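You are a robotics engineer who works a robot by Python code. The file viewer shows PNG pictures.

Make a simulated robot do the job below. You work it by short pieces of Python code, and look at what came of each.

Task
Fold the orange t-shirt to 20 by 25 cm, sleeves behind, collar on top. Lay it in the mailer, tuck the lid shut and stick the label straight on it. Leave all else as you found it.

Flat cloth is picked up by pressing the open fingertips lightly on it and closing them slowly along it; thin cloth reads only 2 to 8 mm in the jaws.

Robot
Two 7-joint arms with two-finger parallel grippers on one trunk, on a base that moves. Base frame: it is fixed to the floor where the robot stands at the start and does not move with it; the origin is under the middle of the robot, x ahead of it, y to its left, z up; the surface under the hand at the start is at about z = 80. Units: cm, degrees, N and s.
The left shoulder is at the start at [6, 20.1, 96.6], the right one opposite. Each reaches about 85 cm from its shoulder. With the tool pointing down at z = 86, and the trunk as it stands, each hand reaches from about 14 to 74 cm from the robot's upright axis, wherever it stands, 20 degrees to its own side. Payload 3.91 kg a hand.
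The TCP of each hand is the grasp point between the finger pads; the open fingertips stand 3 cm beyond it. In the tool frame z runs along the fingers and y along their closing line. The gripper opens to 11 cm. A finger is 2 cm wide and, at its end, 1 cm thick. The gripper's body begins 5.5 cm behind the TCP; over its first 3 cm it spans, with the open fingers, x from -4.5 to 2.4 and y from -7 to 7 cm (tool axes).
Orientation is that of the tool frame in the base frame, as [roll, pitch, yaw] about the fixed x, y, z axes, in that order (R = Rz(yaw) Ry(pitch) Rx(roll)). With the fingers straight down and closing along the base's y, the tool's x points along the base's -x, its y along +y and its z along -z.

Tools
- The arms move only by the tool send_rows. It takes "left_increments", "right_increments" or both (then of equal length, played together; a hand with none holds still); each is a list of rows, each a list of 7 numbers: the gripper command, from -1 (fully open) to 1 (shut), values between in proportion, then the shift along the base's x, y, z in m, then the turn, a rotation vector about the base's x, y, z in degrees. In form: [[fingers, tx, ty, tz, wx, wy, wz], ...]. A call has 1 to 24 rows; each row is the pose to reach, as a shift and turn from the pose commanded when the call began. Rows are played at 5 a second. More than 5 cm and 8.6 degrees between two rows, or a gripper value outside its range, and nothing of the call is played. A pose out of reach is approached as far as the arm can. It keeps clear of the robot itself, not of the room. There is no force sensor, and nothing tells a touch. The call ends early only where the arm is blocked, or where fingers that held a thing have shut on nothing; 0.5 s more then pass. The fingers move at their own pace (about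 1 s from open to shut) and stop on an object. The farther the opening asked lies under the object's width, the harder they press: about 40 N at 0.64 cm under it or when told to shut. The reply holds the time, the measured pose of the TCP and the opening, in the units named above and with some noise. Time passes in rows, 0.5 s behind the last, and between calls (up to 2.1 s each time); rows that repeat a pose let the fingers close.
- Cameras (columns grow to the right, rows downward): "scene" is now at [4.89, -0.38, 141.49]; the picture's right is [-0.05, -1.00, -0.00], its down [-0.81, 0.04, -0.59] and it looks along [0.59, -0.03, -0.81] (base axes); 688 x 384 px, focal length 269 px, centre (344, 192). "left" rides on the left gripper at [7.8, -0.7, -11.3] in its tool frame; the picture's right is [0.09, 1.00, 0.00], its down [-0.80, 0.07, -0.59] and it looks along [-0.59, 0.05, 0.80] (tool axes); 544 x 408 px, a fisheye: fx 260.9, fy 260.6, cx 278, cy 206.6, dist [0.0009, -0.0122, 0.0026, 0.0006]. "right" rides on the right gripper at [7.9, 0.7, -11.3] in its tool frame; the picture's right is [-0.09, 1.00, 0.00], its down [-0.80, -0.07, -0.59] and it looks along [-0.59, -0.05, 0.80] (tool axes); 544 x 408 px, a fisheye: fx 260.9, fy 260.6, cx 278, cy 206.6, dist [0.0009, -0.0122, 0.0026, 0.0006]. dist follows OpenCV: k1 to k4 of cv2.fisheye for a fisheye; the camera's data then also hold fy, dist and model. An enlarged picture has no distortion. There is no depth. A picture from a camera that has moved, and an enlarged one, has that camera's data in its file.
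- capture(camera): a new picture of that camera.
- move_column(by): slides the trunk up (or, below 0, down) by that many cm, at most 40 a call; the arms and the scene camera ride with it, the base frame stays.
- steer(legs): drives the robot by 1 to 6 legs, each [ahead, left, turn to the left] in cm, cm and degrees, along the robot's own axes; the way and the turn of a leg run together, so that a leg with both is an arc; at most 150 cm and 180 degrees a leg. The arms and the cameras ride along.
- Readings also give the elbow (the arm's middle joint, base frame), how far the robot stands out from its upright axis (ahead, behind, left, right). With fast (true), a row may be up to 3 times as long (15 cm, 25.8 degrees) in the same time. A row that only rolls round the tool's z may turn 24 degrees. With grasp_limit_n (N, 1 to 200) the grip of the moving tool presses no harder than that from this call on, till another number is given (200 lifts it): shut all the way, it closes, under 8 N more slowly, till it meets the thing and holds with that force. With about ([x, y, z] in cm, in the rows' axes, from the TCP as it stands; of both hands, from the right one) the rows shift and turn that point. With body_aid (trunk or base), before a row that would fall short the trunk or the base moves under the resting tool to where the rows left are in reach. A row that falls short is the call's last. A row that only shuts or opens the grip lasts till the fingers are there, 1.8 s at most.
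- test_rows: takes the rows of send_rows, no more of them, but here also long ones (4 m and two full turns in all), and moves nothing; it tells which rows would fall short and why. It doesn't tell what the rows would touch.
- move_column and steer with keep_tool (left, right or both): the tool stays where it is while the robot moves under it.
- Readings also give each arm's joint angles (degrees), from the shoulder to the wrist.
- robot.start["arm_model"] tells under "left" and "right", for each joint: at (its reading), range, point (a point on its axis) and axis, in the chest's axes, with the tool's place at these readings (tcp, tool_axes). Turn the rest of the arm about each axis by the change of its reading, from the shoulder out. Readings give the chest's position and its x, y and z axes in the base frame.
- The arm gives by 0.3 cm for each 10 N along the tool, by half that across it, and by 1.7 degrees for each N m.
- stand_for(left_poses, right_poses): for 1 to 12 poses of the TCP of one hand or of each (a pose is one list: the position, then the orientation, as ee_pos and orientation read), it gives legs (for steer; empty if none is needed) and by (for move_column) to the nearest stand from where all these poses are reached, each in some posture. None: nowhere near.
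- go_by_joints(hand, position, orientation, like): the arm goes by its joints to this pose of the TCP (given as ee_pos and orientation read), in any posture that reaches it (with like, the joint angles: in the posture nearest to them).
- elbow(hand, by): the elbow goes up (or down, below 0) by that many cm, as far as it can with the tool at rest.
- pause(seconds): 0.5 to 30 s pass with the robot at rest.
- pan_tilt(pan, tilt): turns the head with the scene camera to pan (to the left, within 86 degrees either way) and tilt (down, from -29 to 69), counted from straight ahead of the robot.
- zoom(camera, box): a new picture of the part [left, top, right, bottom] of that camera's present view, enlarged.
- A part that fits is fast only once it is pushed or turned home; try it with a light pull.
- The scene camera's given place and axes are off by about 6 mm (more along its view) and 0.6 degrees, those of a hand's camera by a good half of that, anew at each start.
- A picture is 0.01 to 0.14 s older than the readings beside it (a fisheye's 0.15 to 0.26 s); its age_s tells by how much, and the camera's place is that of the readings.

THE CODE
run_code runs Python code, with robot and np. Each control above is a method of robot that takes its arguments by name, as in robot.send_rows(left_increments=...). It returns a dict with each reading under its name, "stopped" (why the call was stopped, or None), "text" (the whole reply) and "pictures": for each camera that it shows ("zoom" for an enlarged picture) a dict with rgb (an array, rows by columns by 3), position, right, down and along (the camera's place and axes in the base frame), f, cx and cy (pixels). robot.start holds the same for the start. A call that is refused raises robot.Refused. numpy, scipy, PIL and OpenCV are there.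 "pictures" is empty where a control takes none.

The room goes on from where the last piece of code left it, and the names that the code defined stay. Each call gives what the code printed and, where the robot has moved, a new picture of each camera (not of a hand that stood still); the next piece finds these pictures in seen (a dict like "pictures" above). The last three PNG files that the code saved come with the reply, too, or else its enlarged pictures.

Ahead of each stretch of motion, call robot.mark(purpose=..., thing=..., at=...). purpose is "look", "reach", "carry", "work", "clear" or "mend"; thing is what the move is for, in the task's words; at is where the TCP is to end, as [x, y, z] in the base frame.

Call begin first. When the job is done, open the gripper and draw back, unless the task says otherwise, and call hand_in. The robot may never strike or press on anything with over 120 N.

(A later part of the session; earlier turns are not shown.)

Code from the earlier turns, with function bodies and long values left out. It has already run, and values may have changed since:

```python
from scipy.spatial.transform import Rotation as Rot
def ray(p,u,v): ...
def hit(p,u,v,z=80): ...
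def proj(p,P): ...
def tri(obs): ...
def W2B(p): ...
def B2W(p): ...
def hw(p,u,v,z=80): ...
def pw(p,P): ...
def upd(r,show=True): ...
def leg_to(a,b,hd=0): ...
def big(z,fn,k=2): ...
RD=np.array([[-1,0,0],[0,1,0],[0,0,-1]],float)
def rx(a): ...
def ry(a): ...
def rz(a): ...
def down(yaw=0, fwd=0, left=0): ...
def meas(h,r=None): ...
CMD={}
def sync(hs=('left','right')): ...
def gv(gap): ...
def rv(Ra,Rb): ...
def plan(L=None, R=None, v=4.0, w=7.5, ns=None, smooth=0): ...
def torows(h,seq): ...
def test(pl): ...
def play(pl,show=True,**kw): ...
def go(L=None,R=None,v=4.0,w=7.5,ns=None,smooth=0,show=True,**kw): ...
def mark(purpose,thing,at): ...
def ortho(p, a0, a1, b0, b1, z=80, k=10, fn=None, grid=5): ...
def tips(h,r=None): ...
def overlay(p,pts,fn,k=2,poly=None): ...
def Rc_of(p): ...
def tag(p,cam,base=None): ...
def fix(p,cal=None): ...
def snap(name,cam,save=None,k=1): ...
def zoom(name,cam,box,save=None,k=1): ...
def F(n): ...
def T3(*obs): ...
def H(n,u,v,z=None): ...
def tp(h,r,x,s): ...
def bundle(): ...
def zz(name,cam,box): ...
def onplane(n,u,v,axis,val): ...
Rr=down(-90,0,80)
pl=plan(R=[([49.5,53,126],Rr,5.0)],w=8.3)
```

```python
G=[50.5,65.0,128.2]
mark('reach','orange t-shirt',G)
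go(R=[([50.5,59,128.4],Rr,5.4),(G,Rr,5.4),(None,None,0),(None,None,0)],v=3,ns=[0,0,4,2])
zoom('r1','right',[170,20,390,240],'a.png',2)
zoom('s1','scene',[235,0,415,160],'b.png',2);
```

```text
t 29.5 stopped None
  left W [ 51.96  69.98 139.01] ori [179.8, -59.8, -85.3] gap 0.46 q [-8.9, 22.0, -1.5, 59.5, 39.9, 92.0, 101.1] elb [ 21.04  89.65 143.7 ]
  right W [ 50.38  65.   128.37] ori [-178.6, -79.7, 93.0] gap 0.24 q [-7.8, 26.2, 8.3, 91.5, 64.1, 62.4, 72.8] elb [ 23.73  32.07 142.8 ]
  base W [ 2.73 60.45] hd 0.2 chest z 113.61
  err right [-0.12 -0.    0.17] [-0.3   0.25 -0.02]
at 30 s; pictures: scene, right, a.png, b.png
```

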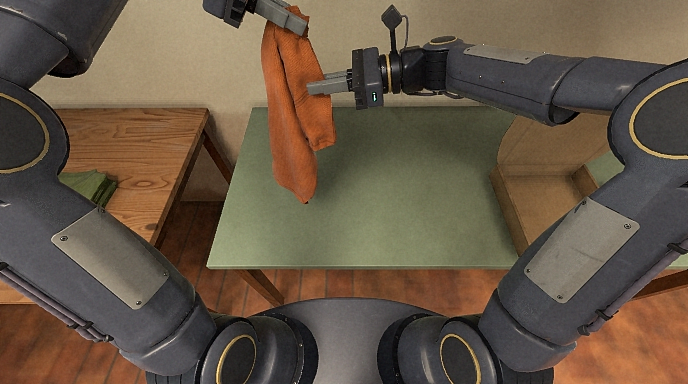

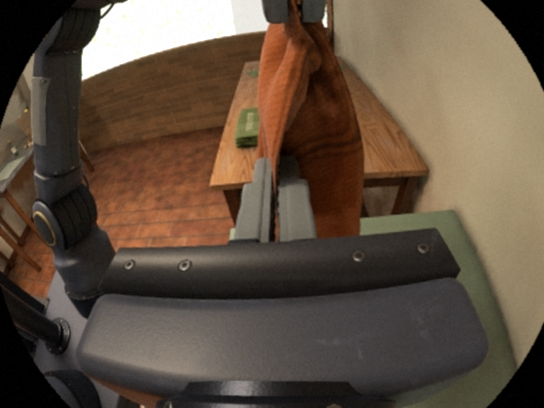

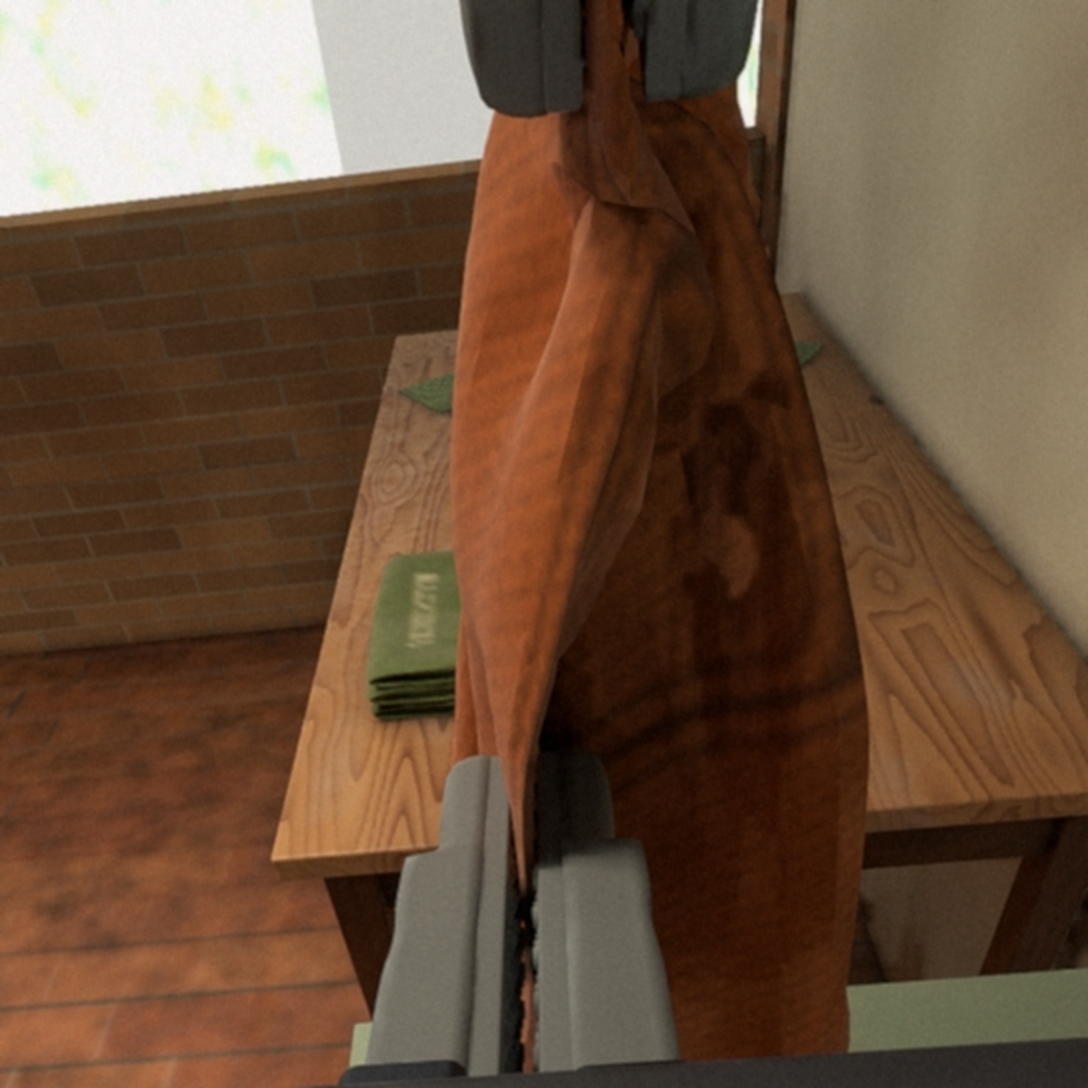

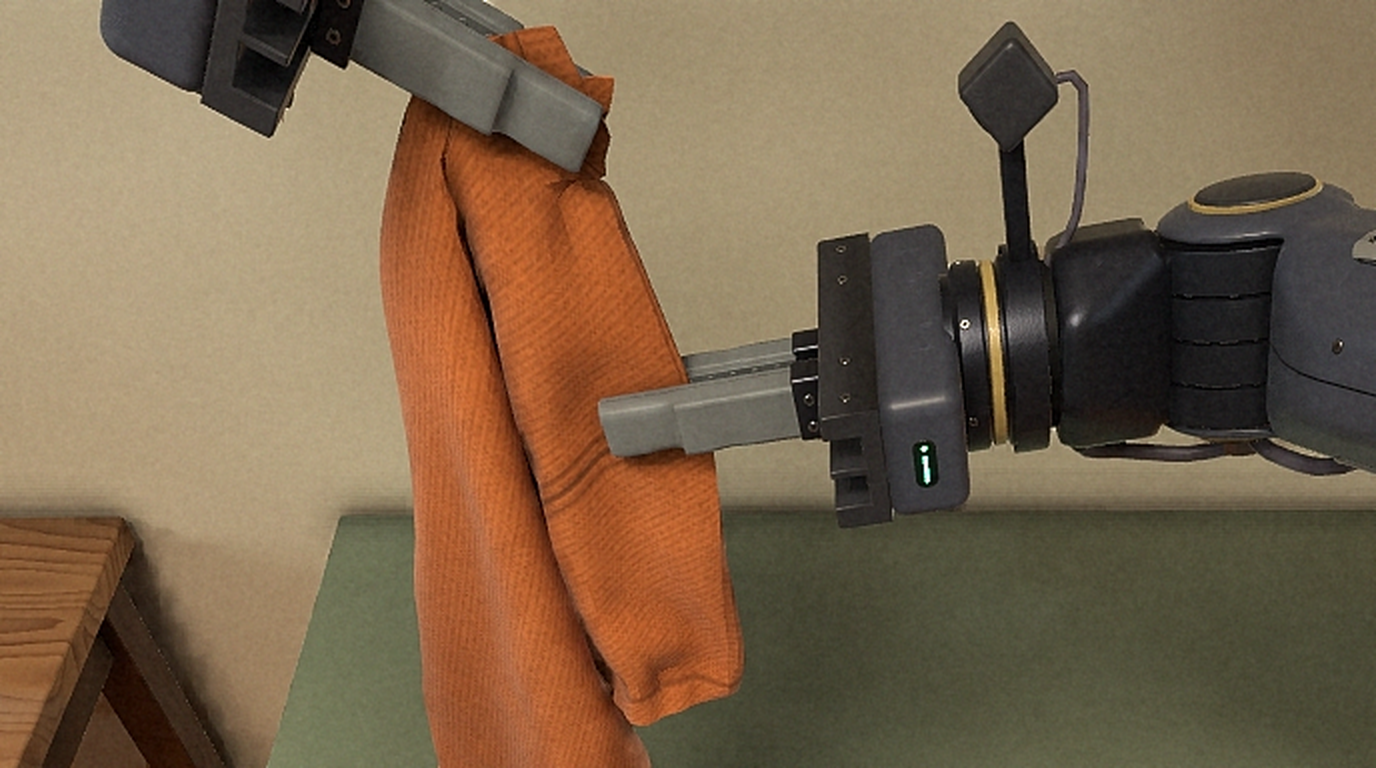

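```python
Rl=down(90,0,-80)
pl=plan(L=[(None,None,5.0),([52,77,138],down(90,0,-65),6),([52,77,116],Rl,6)],
        R=[(None,None,0),([50.6,62,131],down(-90,0,68),0),([51,55,139],down(-90,0,40),0)],ns=[3,0,0],smooth=1)
test(pl)
mark('work','orange t-shirt',[51,55,139])
play(pl)
zoom('l1','left',[150,0,410,250],'a.png',2)
zoom('s1','scene',[270,0,470,230],'b.png',2);
```

```text
TEST n 11 : every row is in reach
t 33.2 stopped None
  left W [ 51.86  77.06 116.06] ori [-178.7, -80.1, -86.8] gap 5.98 q [15.4, 33.8, -2.1, 88.9, 56.8, 87.7, 52.9] elb [ 26.58  95.14 138.3 ]
  right W [ 50.91  55.03 139.19] ori [-179.5, -39.9, 93.9] gap 0.24 q [-21.4, 24.9, -2.5, 50.5, 19.9, 97.2, 113.6] elb [ 22.24  34.9  144.2 ]
  base W [ 2.73 60.46] hd 0.2 chest z 113.62
  err left [-0.14  0.06  0.06] [-0.1  -0.22  0.08]
  err right [-0.09  0.03  0.19] [-0.1   0.38 -0.18]
at 34 s; pictures: scene, right, left, a.png, b.png
```

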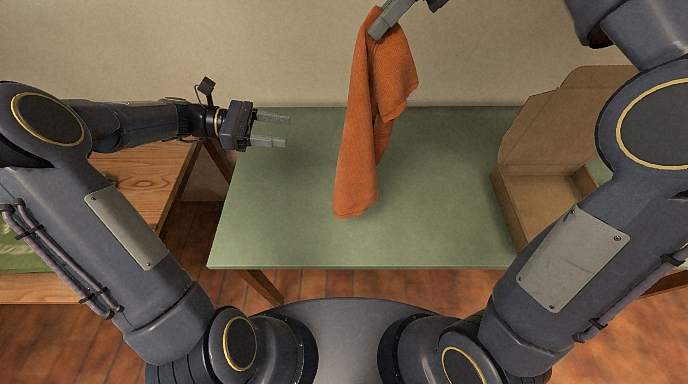

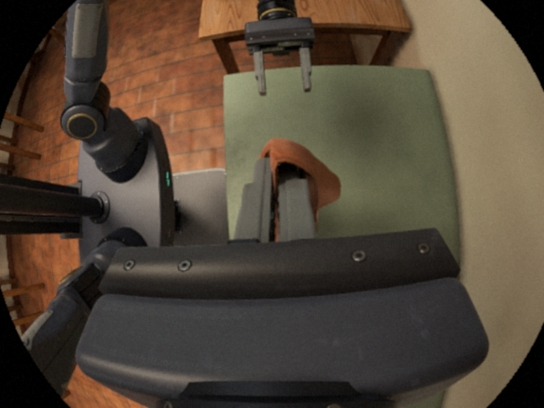

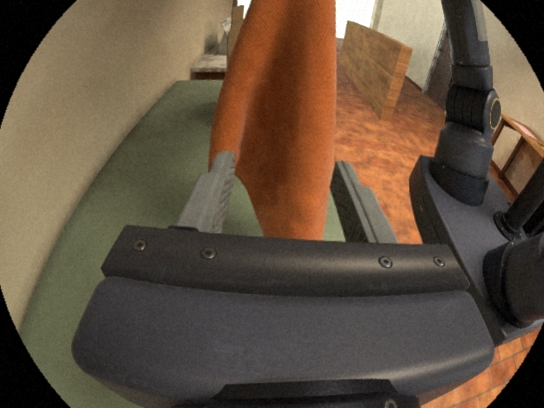

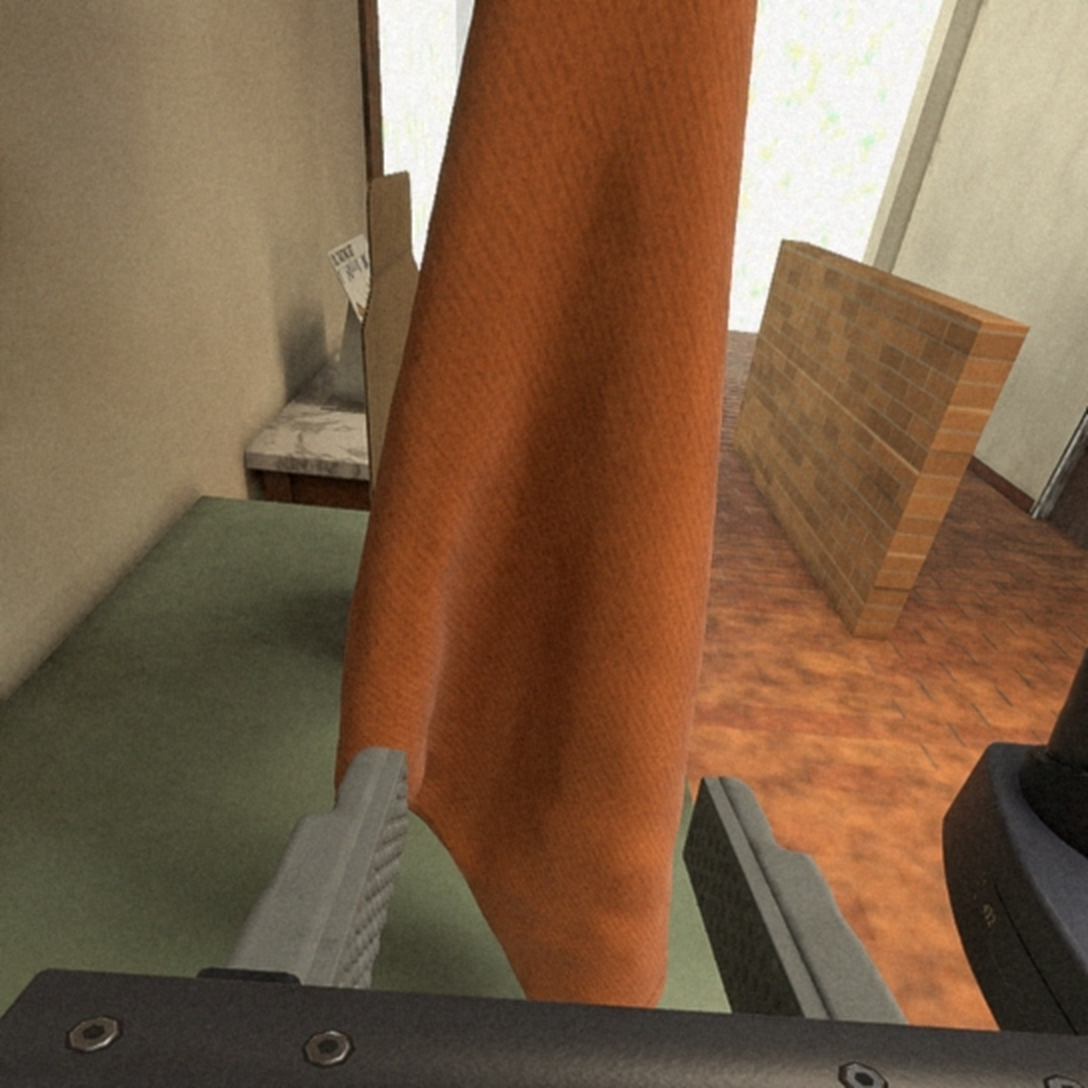

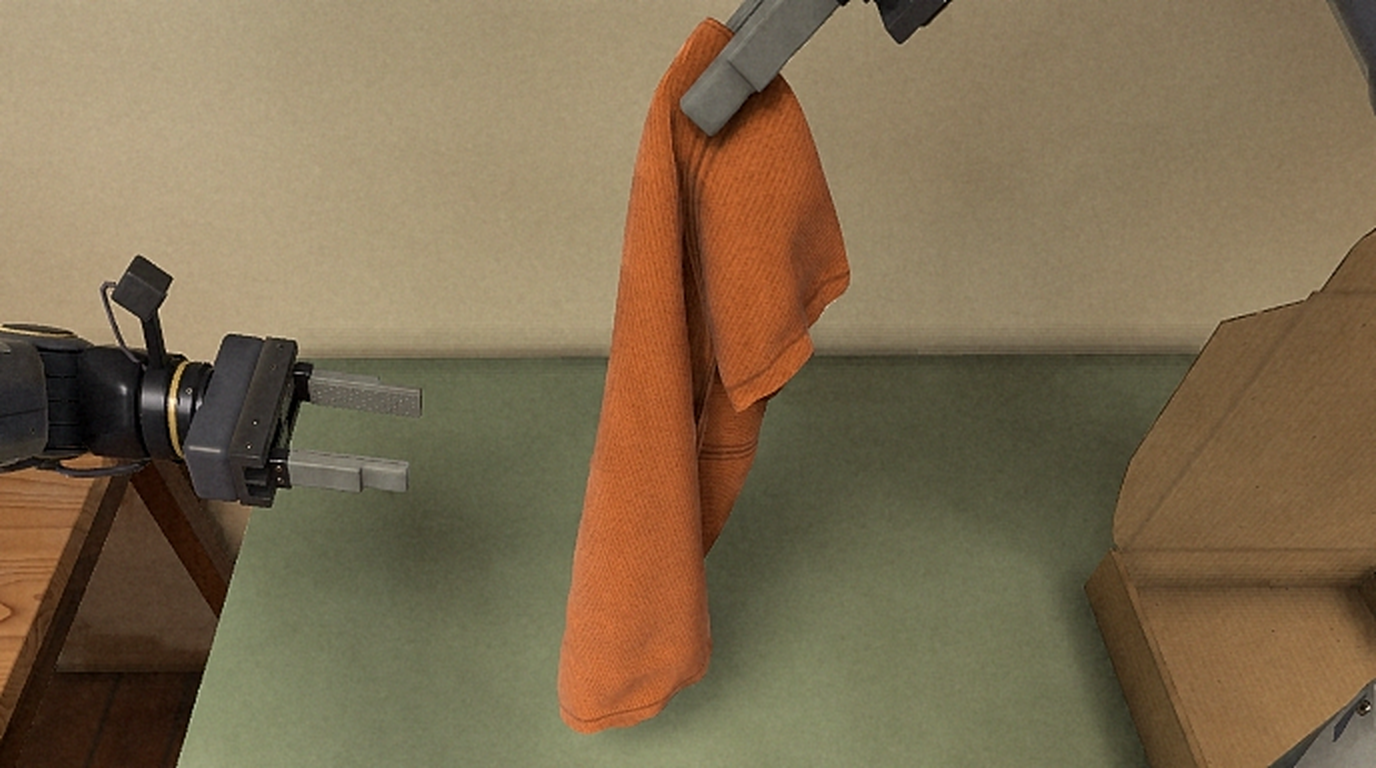

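```python
pl=plan(R=[([50,56,138],down(-30,8,33),0),([49,57,138],down(30,8,28),0),([49,58,138],down(90,0,25),0)],w=8.4)
test(pl)
mark('work','orange t-shirt',[49,58,138])
play(pl)
zoom('l1','left',[150,0,410,250],'a.png',2)
zoom('s1','scene',[250,0,450,230],'b.png',2);
```

```text
TEST n 24 : every row is in reach
t 42.5 stopped None
  left W [ 51.91  77.04 116.05] ori [-179.4, -80.2, -86.2] gap 5.98 q [15.4, 33.9, -2.1, 88.8, 56.9, 87.7, 53.0] elb [ 26.68  95.13 138.3 ]
  right W [ 48.91  57.98 138.23] ori [179.8, 25.1, -85.7] gap 0.24 q [-18.4, 28.7, 23.1, 48.0, -7.1, 101.9, -52.7] elb [ 24.37  35.13 143.2 ]
  base W [ 2.73 60.46] hd 0.2 chest z 113.61
  err right [-0.09 -0.02  0.23] [ 0.1   0.18 -0.02]
at 44 s; pictures: scene, right, a.png, b.png
```

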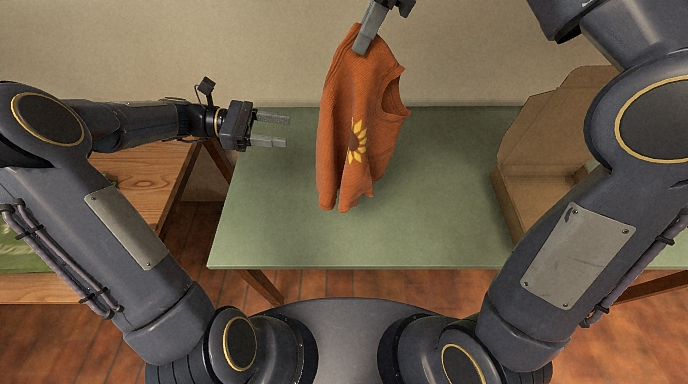

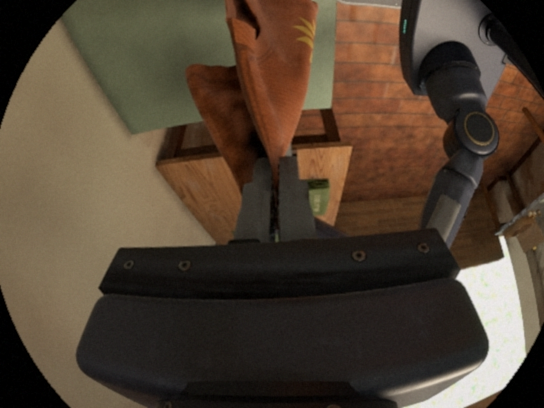

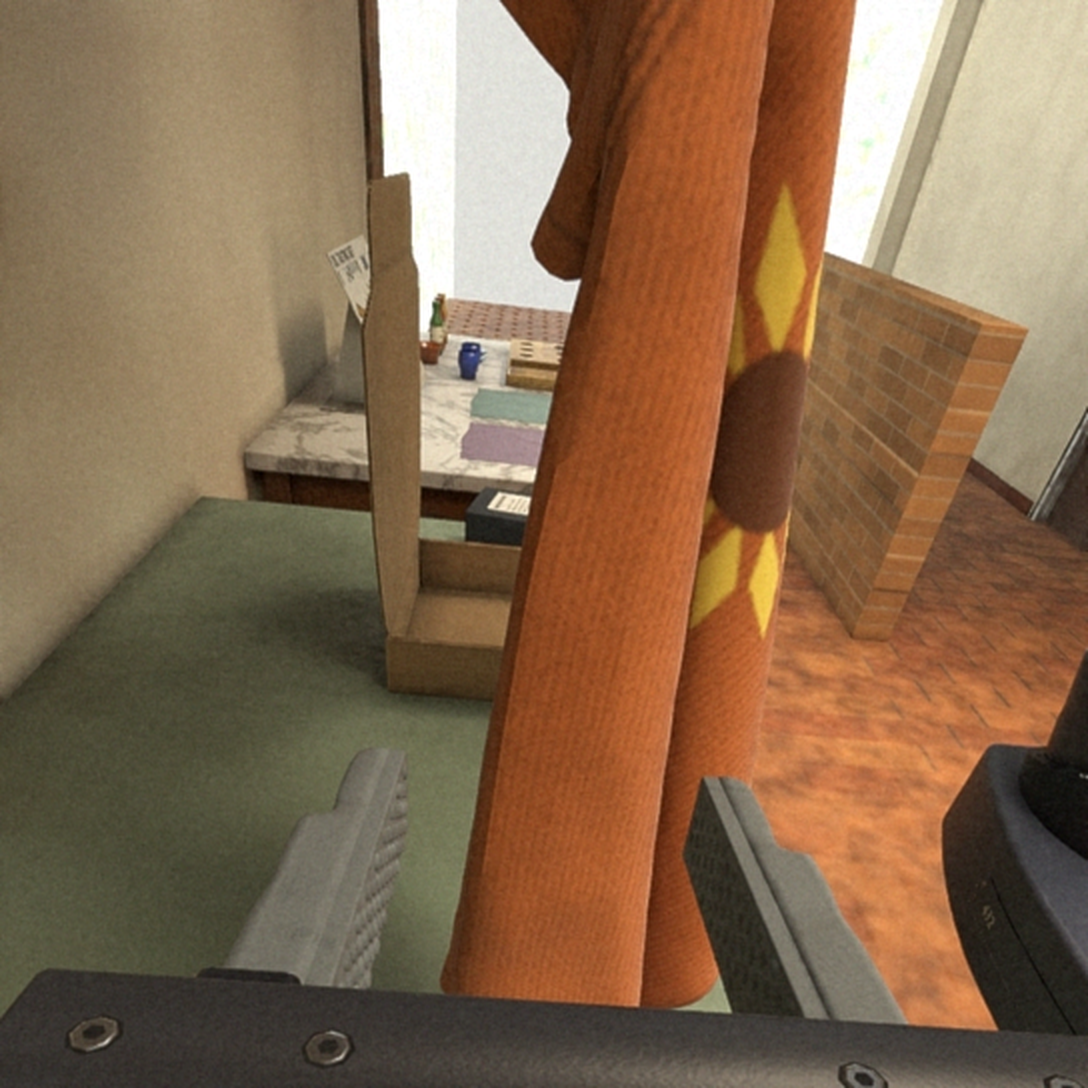

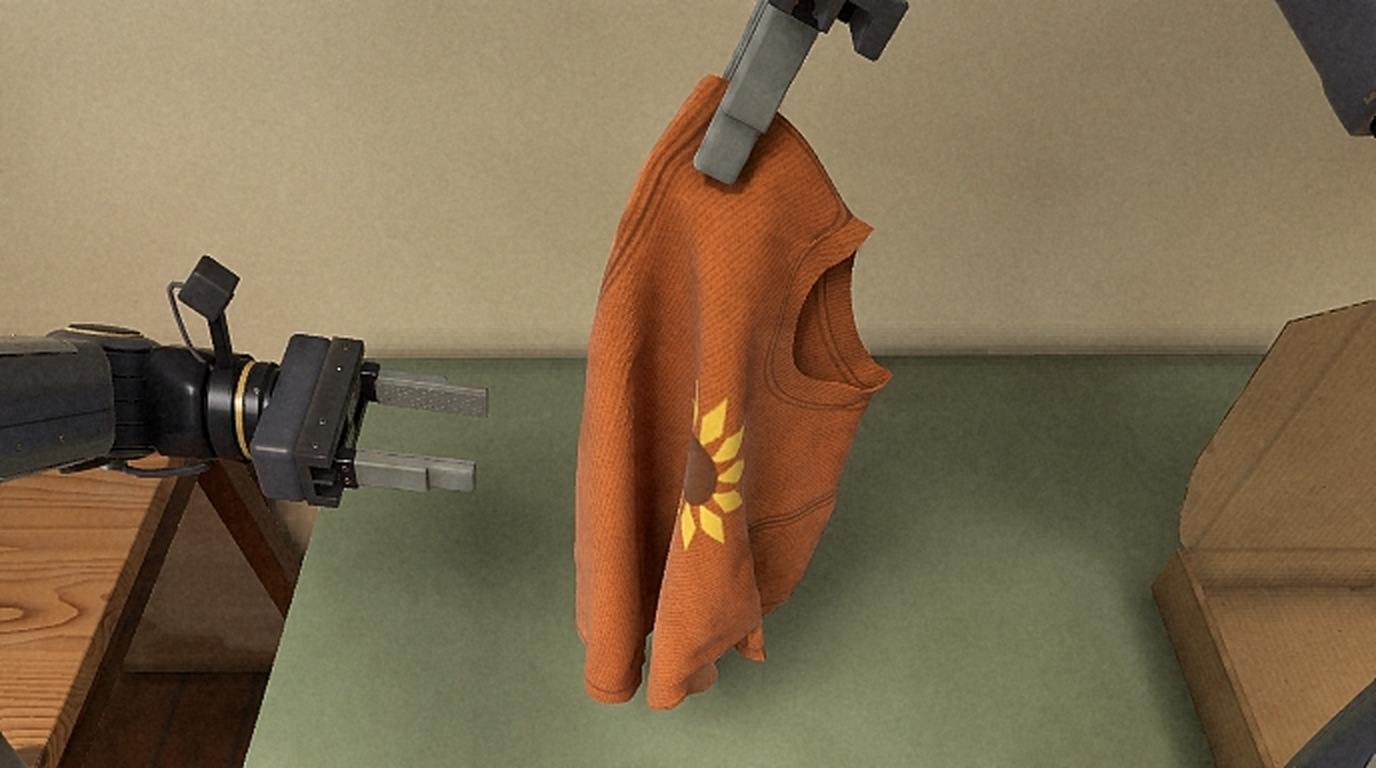

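```python
def dn(yaw=0,pitch=0,roll=0): return rz(yaw)@ry(-pitch)@rx(roll)@RD
pl=plan(R=[([53,57,136.5],dn(45,25),0),([56,56,135],dn(0,25),0),([59,55,134],dn(-45,25),0)],w=7.6)
test(pl)
mark('work','orange t-shirt',[59,55,134])
play(pl)
zoom('l1','left',[100,0,360,250],'a.png',2)
zoom('s1','scene',[290,20,440,220],'b.png',2);
```

```text
TEST n 18 : every row is in reach
t 49.7 stopped None
  left W [ 51.91  77.08 116.05] ori [-179.3, -80.3, -86.2] gap 5.98 q [15.4, 33.9, -2.1, 88.8, 56.9, 87.7, 53.0] elb [ 26.58  95.14 138.3 ]
  right W [ 58.85  55.07 134.15] ori [-179.9, 25.0, 139.5] gap 0.24 q [-40.3, 45.0, -11.0, 34.4, -34.7, 103.0, 66.8] elb [ 27.07  46.86 141.4 ]
  base W [ 2.73 60.46] hd 0.2 chest z 113.61
  err right [-0.15  0.07  0.15] [-0.06  0.06  0.06]
at 51 s; pictures: scene, right, a.png, b.png
```

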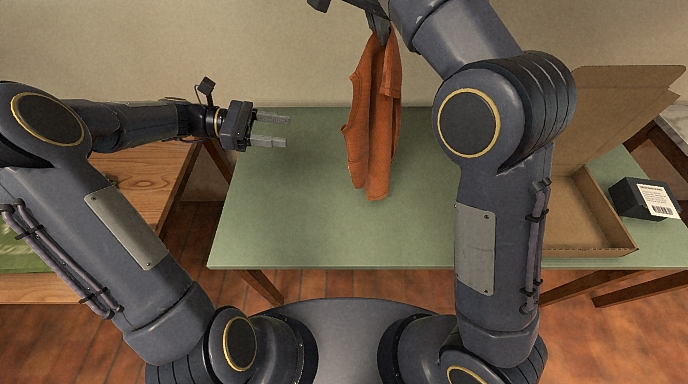

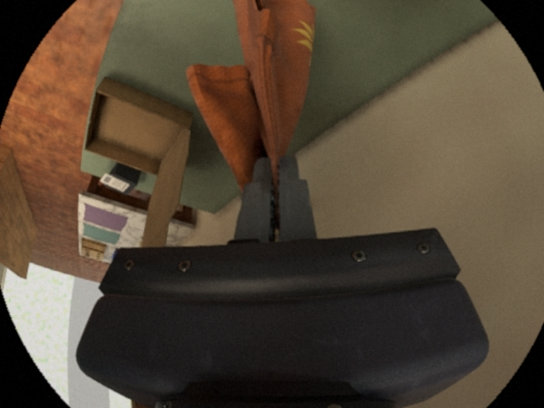

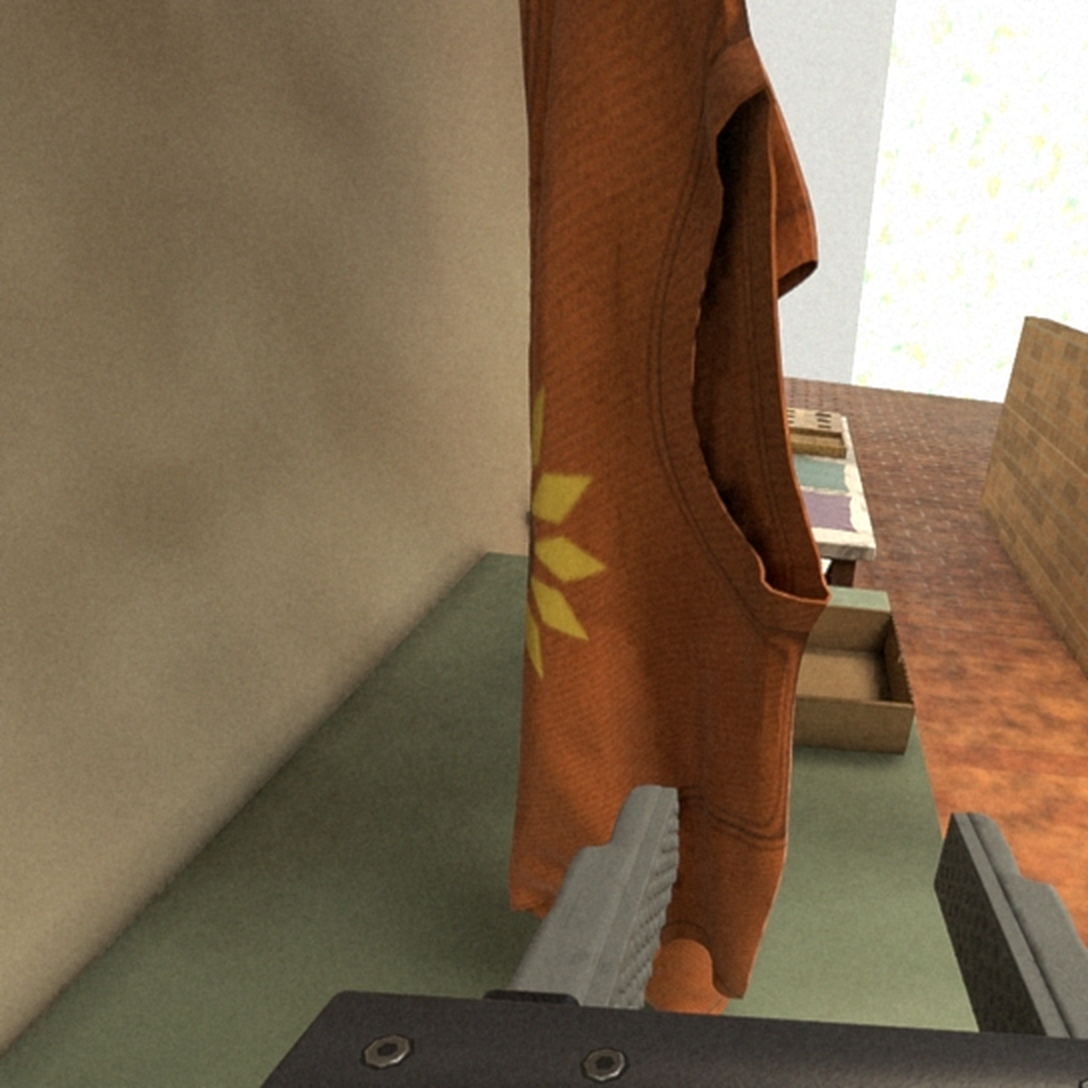

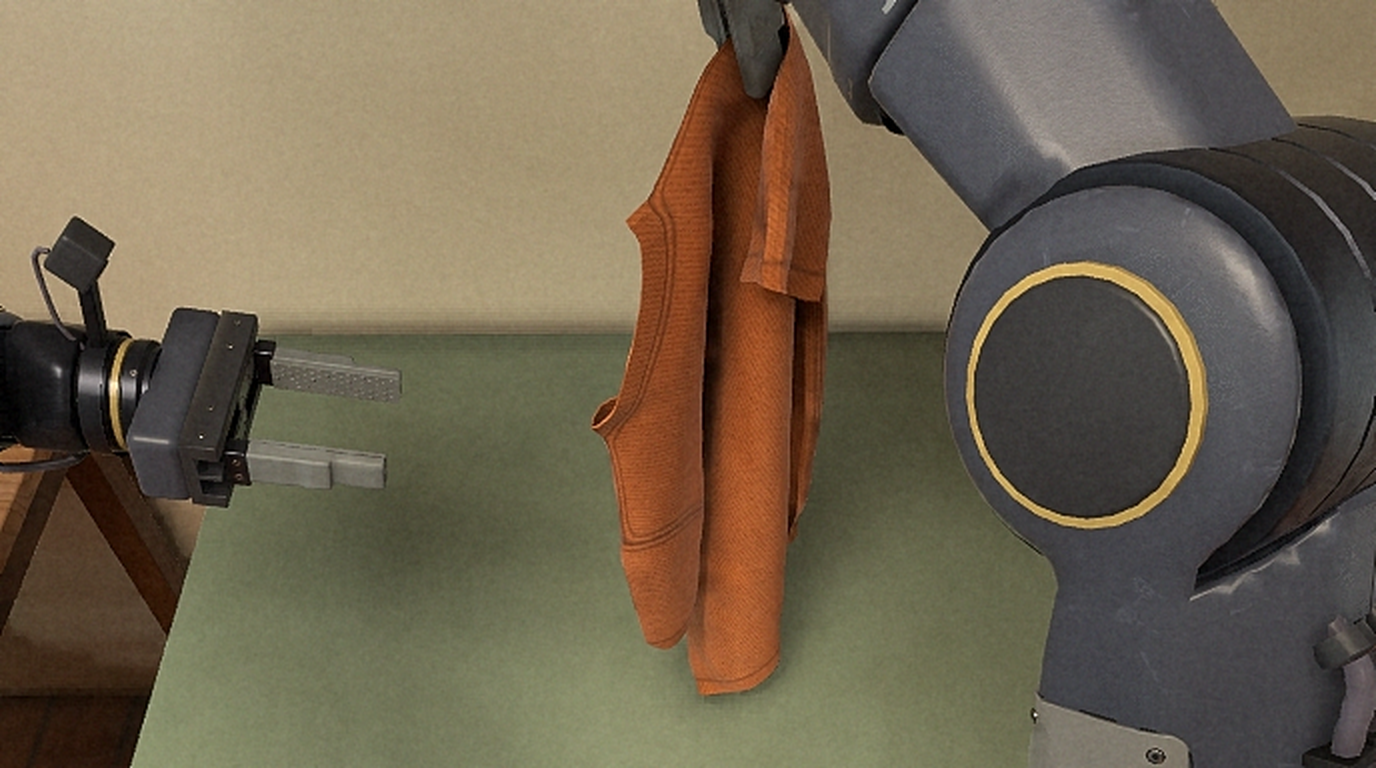

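```python
print('S2',T3(('l1',783/2,843/2),('s1',623/2,545/2)))
print('neck2',T3(('l1',828/2,600/2),('s1',594/2,428/2)))
print('neck2 seam',T3(('l1',806/2,642/2),('s1',610/2,445/2)))
print('neck1',T3(('l1',768/2,88/2),('s1',628/2,219/2)))
print('sleeve tip',T3(('l1',738/2,997/2),('s1',655/2,647/2)))
for a_ in (54,56,58,60): print('back armhole',onplane('s1',700/2,510/2,0,a_))
for b_ in (54,56,58,60): print('front armhole',onplane('l1',690/2,795/2,1,b_))
zoom('r1','right',[170,0,350,180],'a.png',2);
```

```text
S2 (array([ 52.09,  60.68, 104.62]), array([0.02, 0.02]))
neck2 (array([ 51.23,  62.34, 116.28]), array([0.18, 0.18]))
neck2 seam (array([ 51.8 ,  61.43, 114.4 ]), array([0.19, 0.19]))
neck1 (array([ 54.09,  60.53, 127.35]), array([0., 0.]))
sleeve tip (array([54.08, 58.08, 89.52]), array([0.08, 0.08]))
back armhole [ 54.    55.53 105.99]
back armhole [ 56.    55.3  103.77]
back armhole [ 58.    55.06 101.54]
back armhole [60.   54.83 99.31]
front armhole [ 57.36  54.   102.22]
front armhole [ 57.09  56.   103.62]
front armhole [ 56.81  58.   105.03]
front armhole [ 56.53  60.   106.44]
at 53 s; pictures: a.png
```

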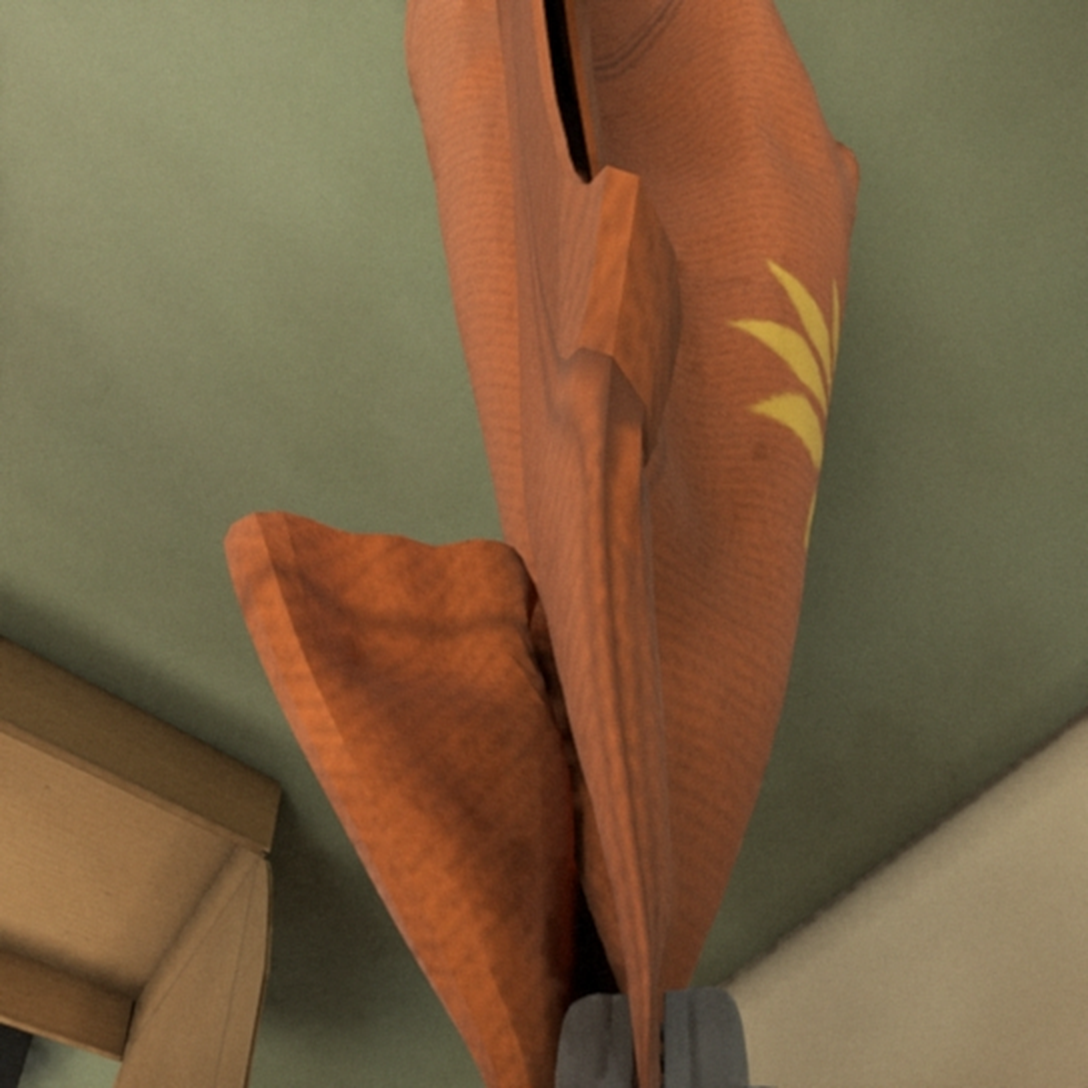

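```python
Rg=dn(-55,78); d=Rg[:,2]; G=np.array([52.1,60.7,105.9])
Rm=dn(107,-79)@rz(90)
pl=plan(L=[([48.5,73.5,112],Rm,5),(G-8*d,Rg,5),(G,Rg,5)],w=8.4,v=[4,4,3])
test(pl)
mark('reach','orange t-shirt',G)
play(pl)
zoom('l1','left',[150,30,410,250],'a.png',2)
zoom('s1','scene',[270,60,420,220],'b.png',2);
```

```text
TEST n 25 : every row is in reach
t 60.7 stopped None
  left W [ 51.97  60.69 106.  ] ori [179.8, 78.0, 129.0] gap 4.99 q [-12.1, 41.7, -9.0, 121.0, 124.4, 55.2, -172.5] elb [ 30.52  85.11 138.9 ]
  right W [ 58.86  55.03 134.2 ] ori [-179.9, 25.0, 139.7] gap 0.24 q [-40.2, 45.1, -10.9, 34.0, -34.7, 103.2, 66.4] elb [ 27.07  46.86 141.3 ]
  base W [ 2.73 60.46] hd 0.2 chest z 113.56
  err left [-0.13 -0.01  0.1 ] [ 0.02 -0.03 -0.2 ]
at 61 s; pictures: scene, left, a.png, b.png
```

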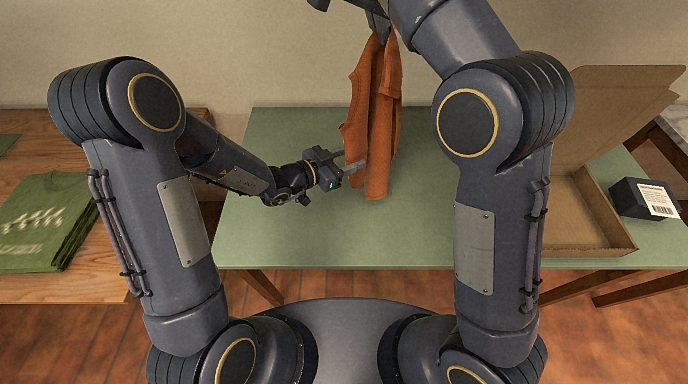

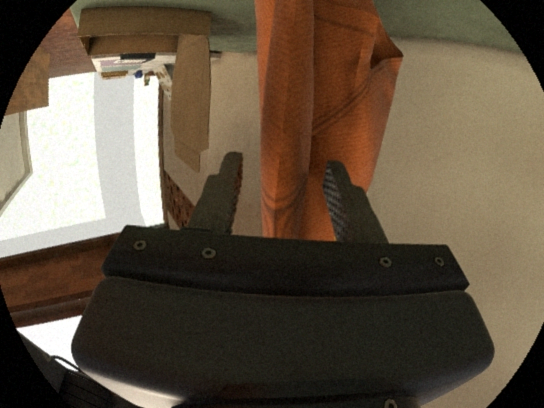

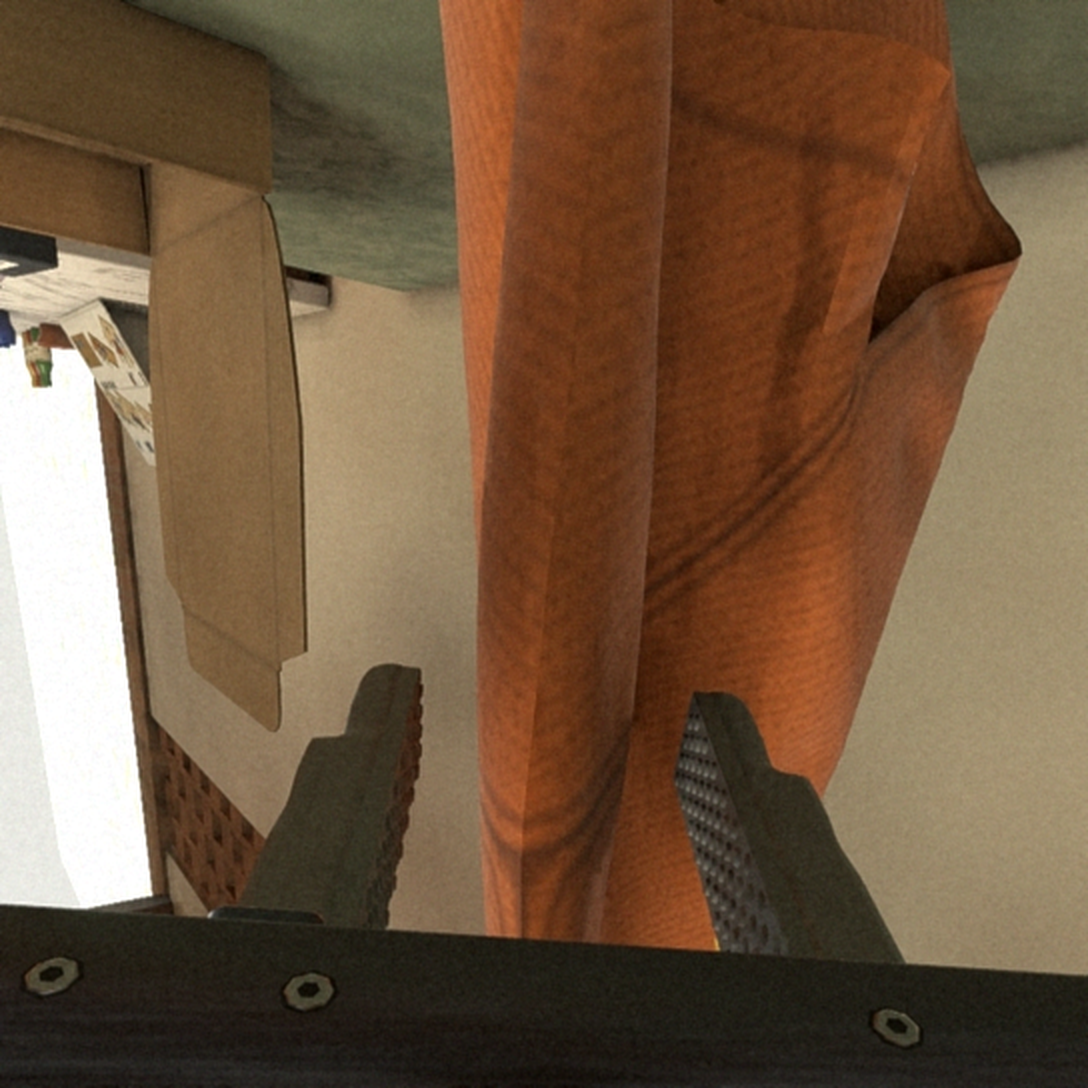

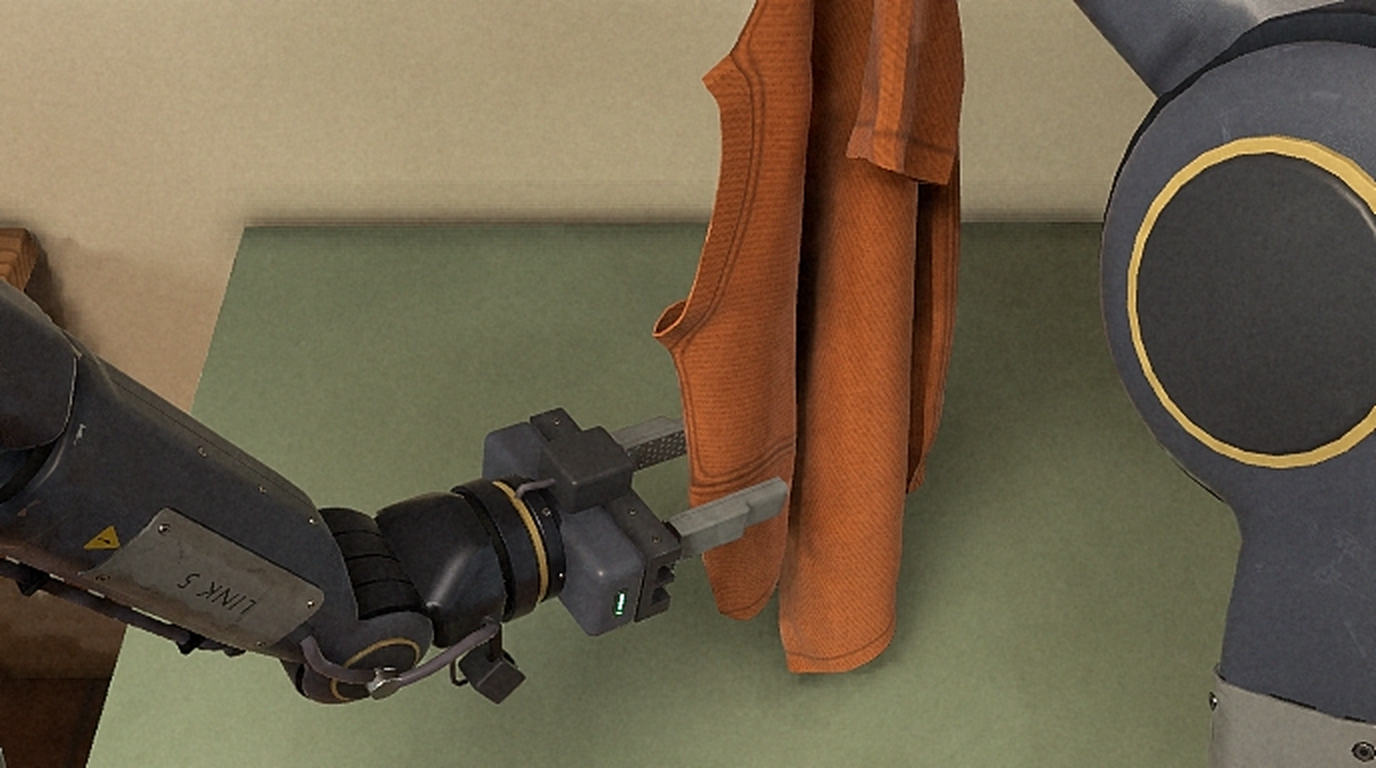

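```python
def slerp(R0,R1,t): return Rot.from_rotvec(rv(R0,R1)*t,degrees=True).as_matrix()@R0
pL,RL=CMD['left'];pR,RR=CMD['right']
m0=(pL+pR)/2;u0=(pR-pL);D0=np.linalg.norm(u0);u0/=D0;print(D0)
u1=np.array([0,-1.,0]);ax=np.cross(u0,u1);ang=np.arccos(u0@u1);ax/=np.linalg.norm(ax)
m1=np.array([41,60.5,129.])
Ls=[];Rs=[]
for t in np.linspace(0,1,15)[1:]:
    u=Rot.from_rotvec(ax*ang*t).apply(u0); m=m0+(m1-m0)*t; D=D0-1.5*np.sin(np.pi*t)
    Ls.append((m-u*D/2,slerp(RL,dn(-90,-8),t),0)); Rs.append((m+u*D/2,slerp(RR,dn(-90,8),t),0))
pl=plan(L=[(None,None,0),(None,None,0)]+Ls,R=[(None,None,0)]*2+Rs,ns=[4,2]+[0]*14,w=8.4)
test(pl)
```

```text
29.490846037372336
TEST n 20 : every row is in reach
at 61 s; pictures: scene
```

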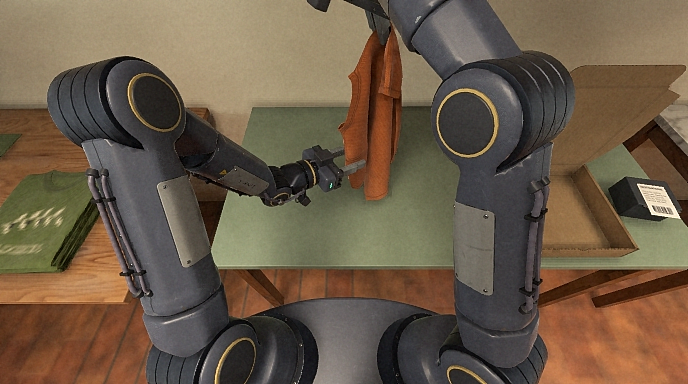

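```python
mark('work','orange t-shirt',[41,75.2,129])
play(pl)
zoom('s1','scene',[220,30,470,280],'b.png',2);
```

```text
t 71.2 stopped None
  left W [ 40.9   75.03 129.26] ori [180.0, -8.3, 94.3] gap 0.31 q [-53.3, 13.0, -25.6, 82.1, -19.6, 99.2, -63.9] elb [ 13.06  86.35 146.6 ]
  right W [ 40.83  45.78 129.17] ori [-179.9, 7.9, 94.6] gap 0.24 q [-45.2, 11.2, -16.2, 83.0, -21.4, 99.8, 118.1] elb [ 13.61  33.45 146.3 ]
  base W [ 2.73 60.45] hd 0.2 chest z 113.56
  err left [-0.1  -0.21  0.26] [ 0.3 -0.  -0.1]
  err right [-0.17  0.03  0.17] [0.1  0.1  0.19]
at 71 s; pictures: scene, right, left, b.png
```

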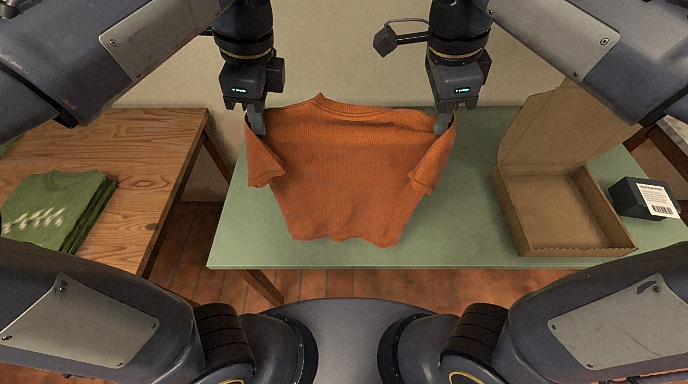

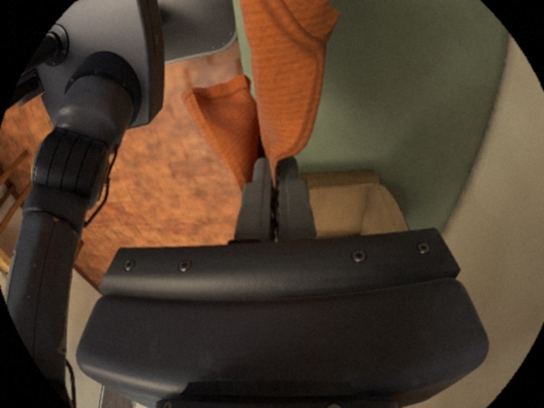

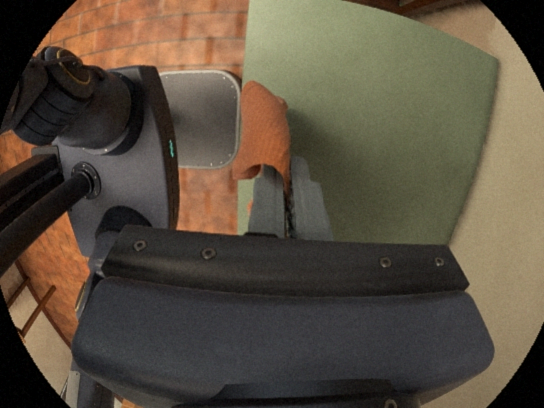

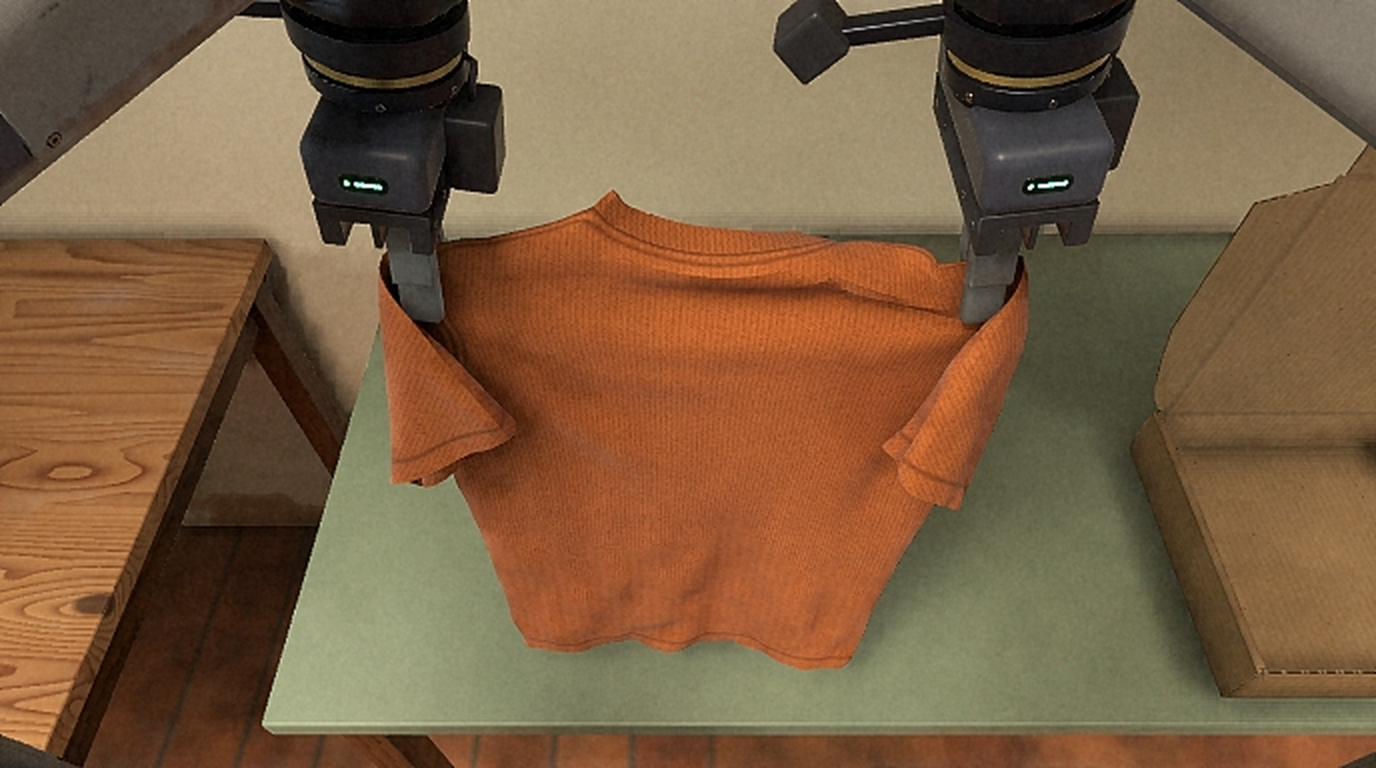

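```python
for n,(u,v) in dict(hemL=(527,646),hemR=(850,664),neckL=(612,190),neckC=(720,230),sideL=(460,480),sideR=(935,505)).items():
    print(n,[onplane('s1',u/2,v/2,0,a_) for a_ in(39,41,43)])
zoom('r1','right',[170,0,370,200],'a.png',2);
zoom('l1','left',[190,60,340,240],'b.png',2);
```

```text
hemL [array([39.  , 76.77, 84.65]), array([41.  , 77.77, 80.04]), array([43.  , 78.77, 75.42])]
hemR [array([39.  , 45.38, 80.54]), array([41.  , 44.41, 75.67]), array([43.  , 43.44, 70.8 ])]
neckL [array([ 39.  ,  64.52, 134.94]), array([ 41.  ,  64.75, 133.49]), array([ 43.  ,  64.99, 132.04])]
neckC [array([ 39.  ,  59.66, 132.77]), array([ 41.  ,  59.58, 131.18]), array([ 43.  ,  59.51, 129.6 ])]
sideL [array([ 39.  ,  76.65, 112.33]), array([ 41.  ,  77.64, 109.45]), array([ 43.  ,  78.64, 106.58])]
sideR [array([ 39.  ,  43.98, 109.35]), array([ 41.  ,  42.92, 106.29]), array([ 43.  ,  41.86, 103.23])]
at 74 s; pictures: a.png, b.png
```

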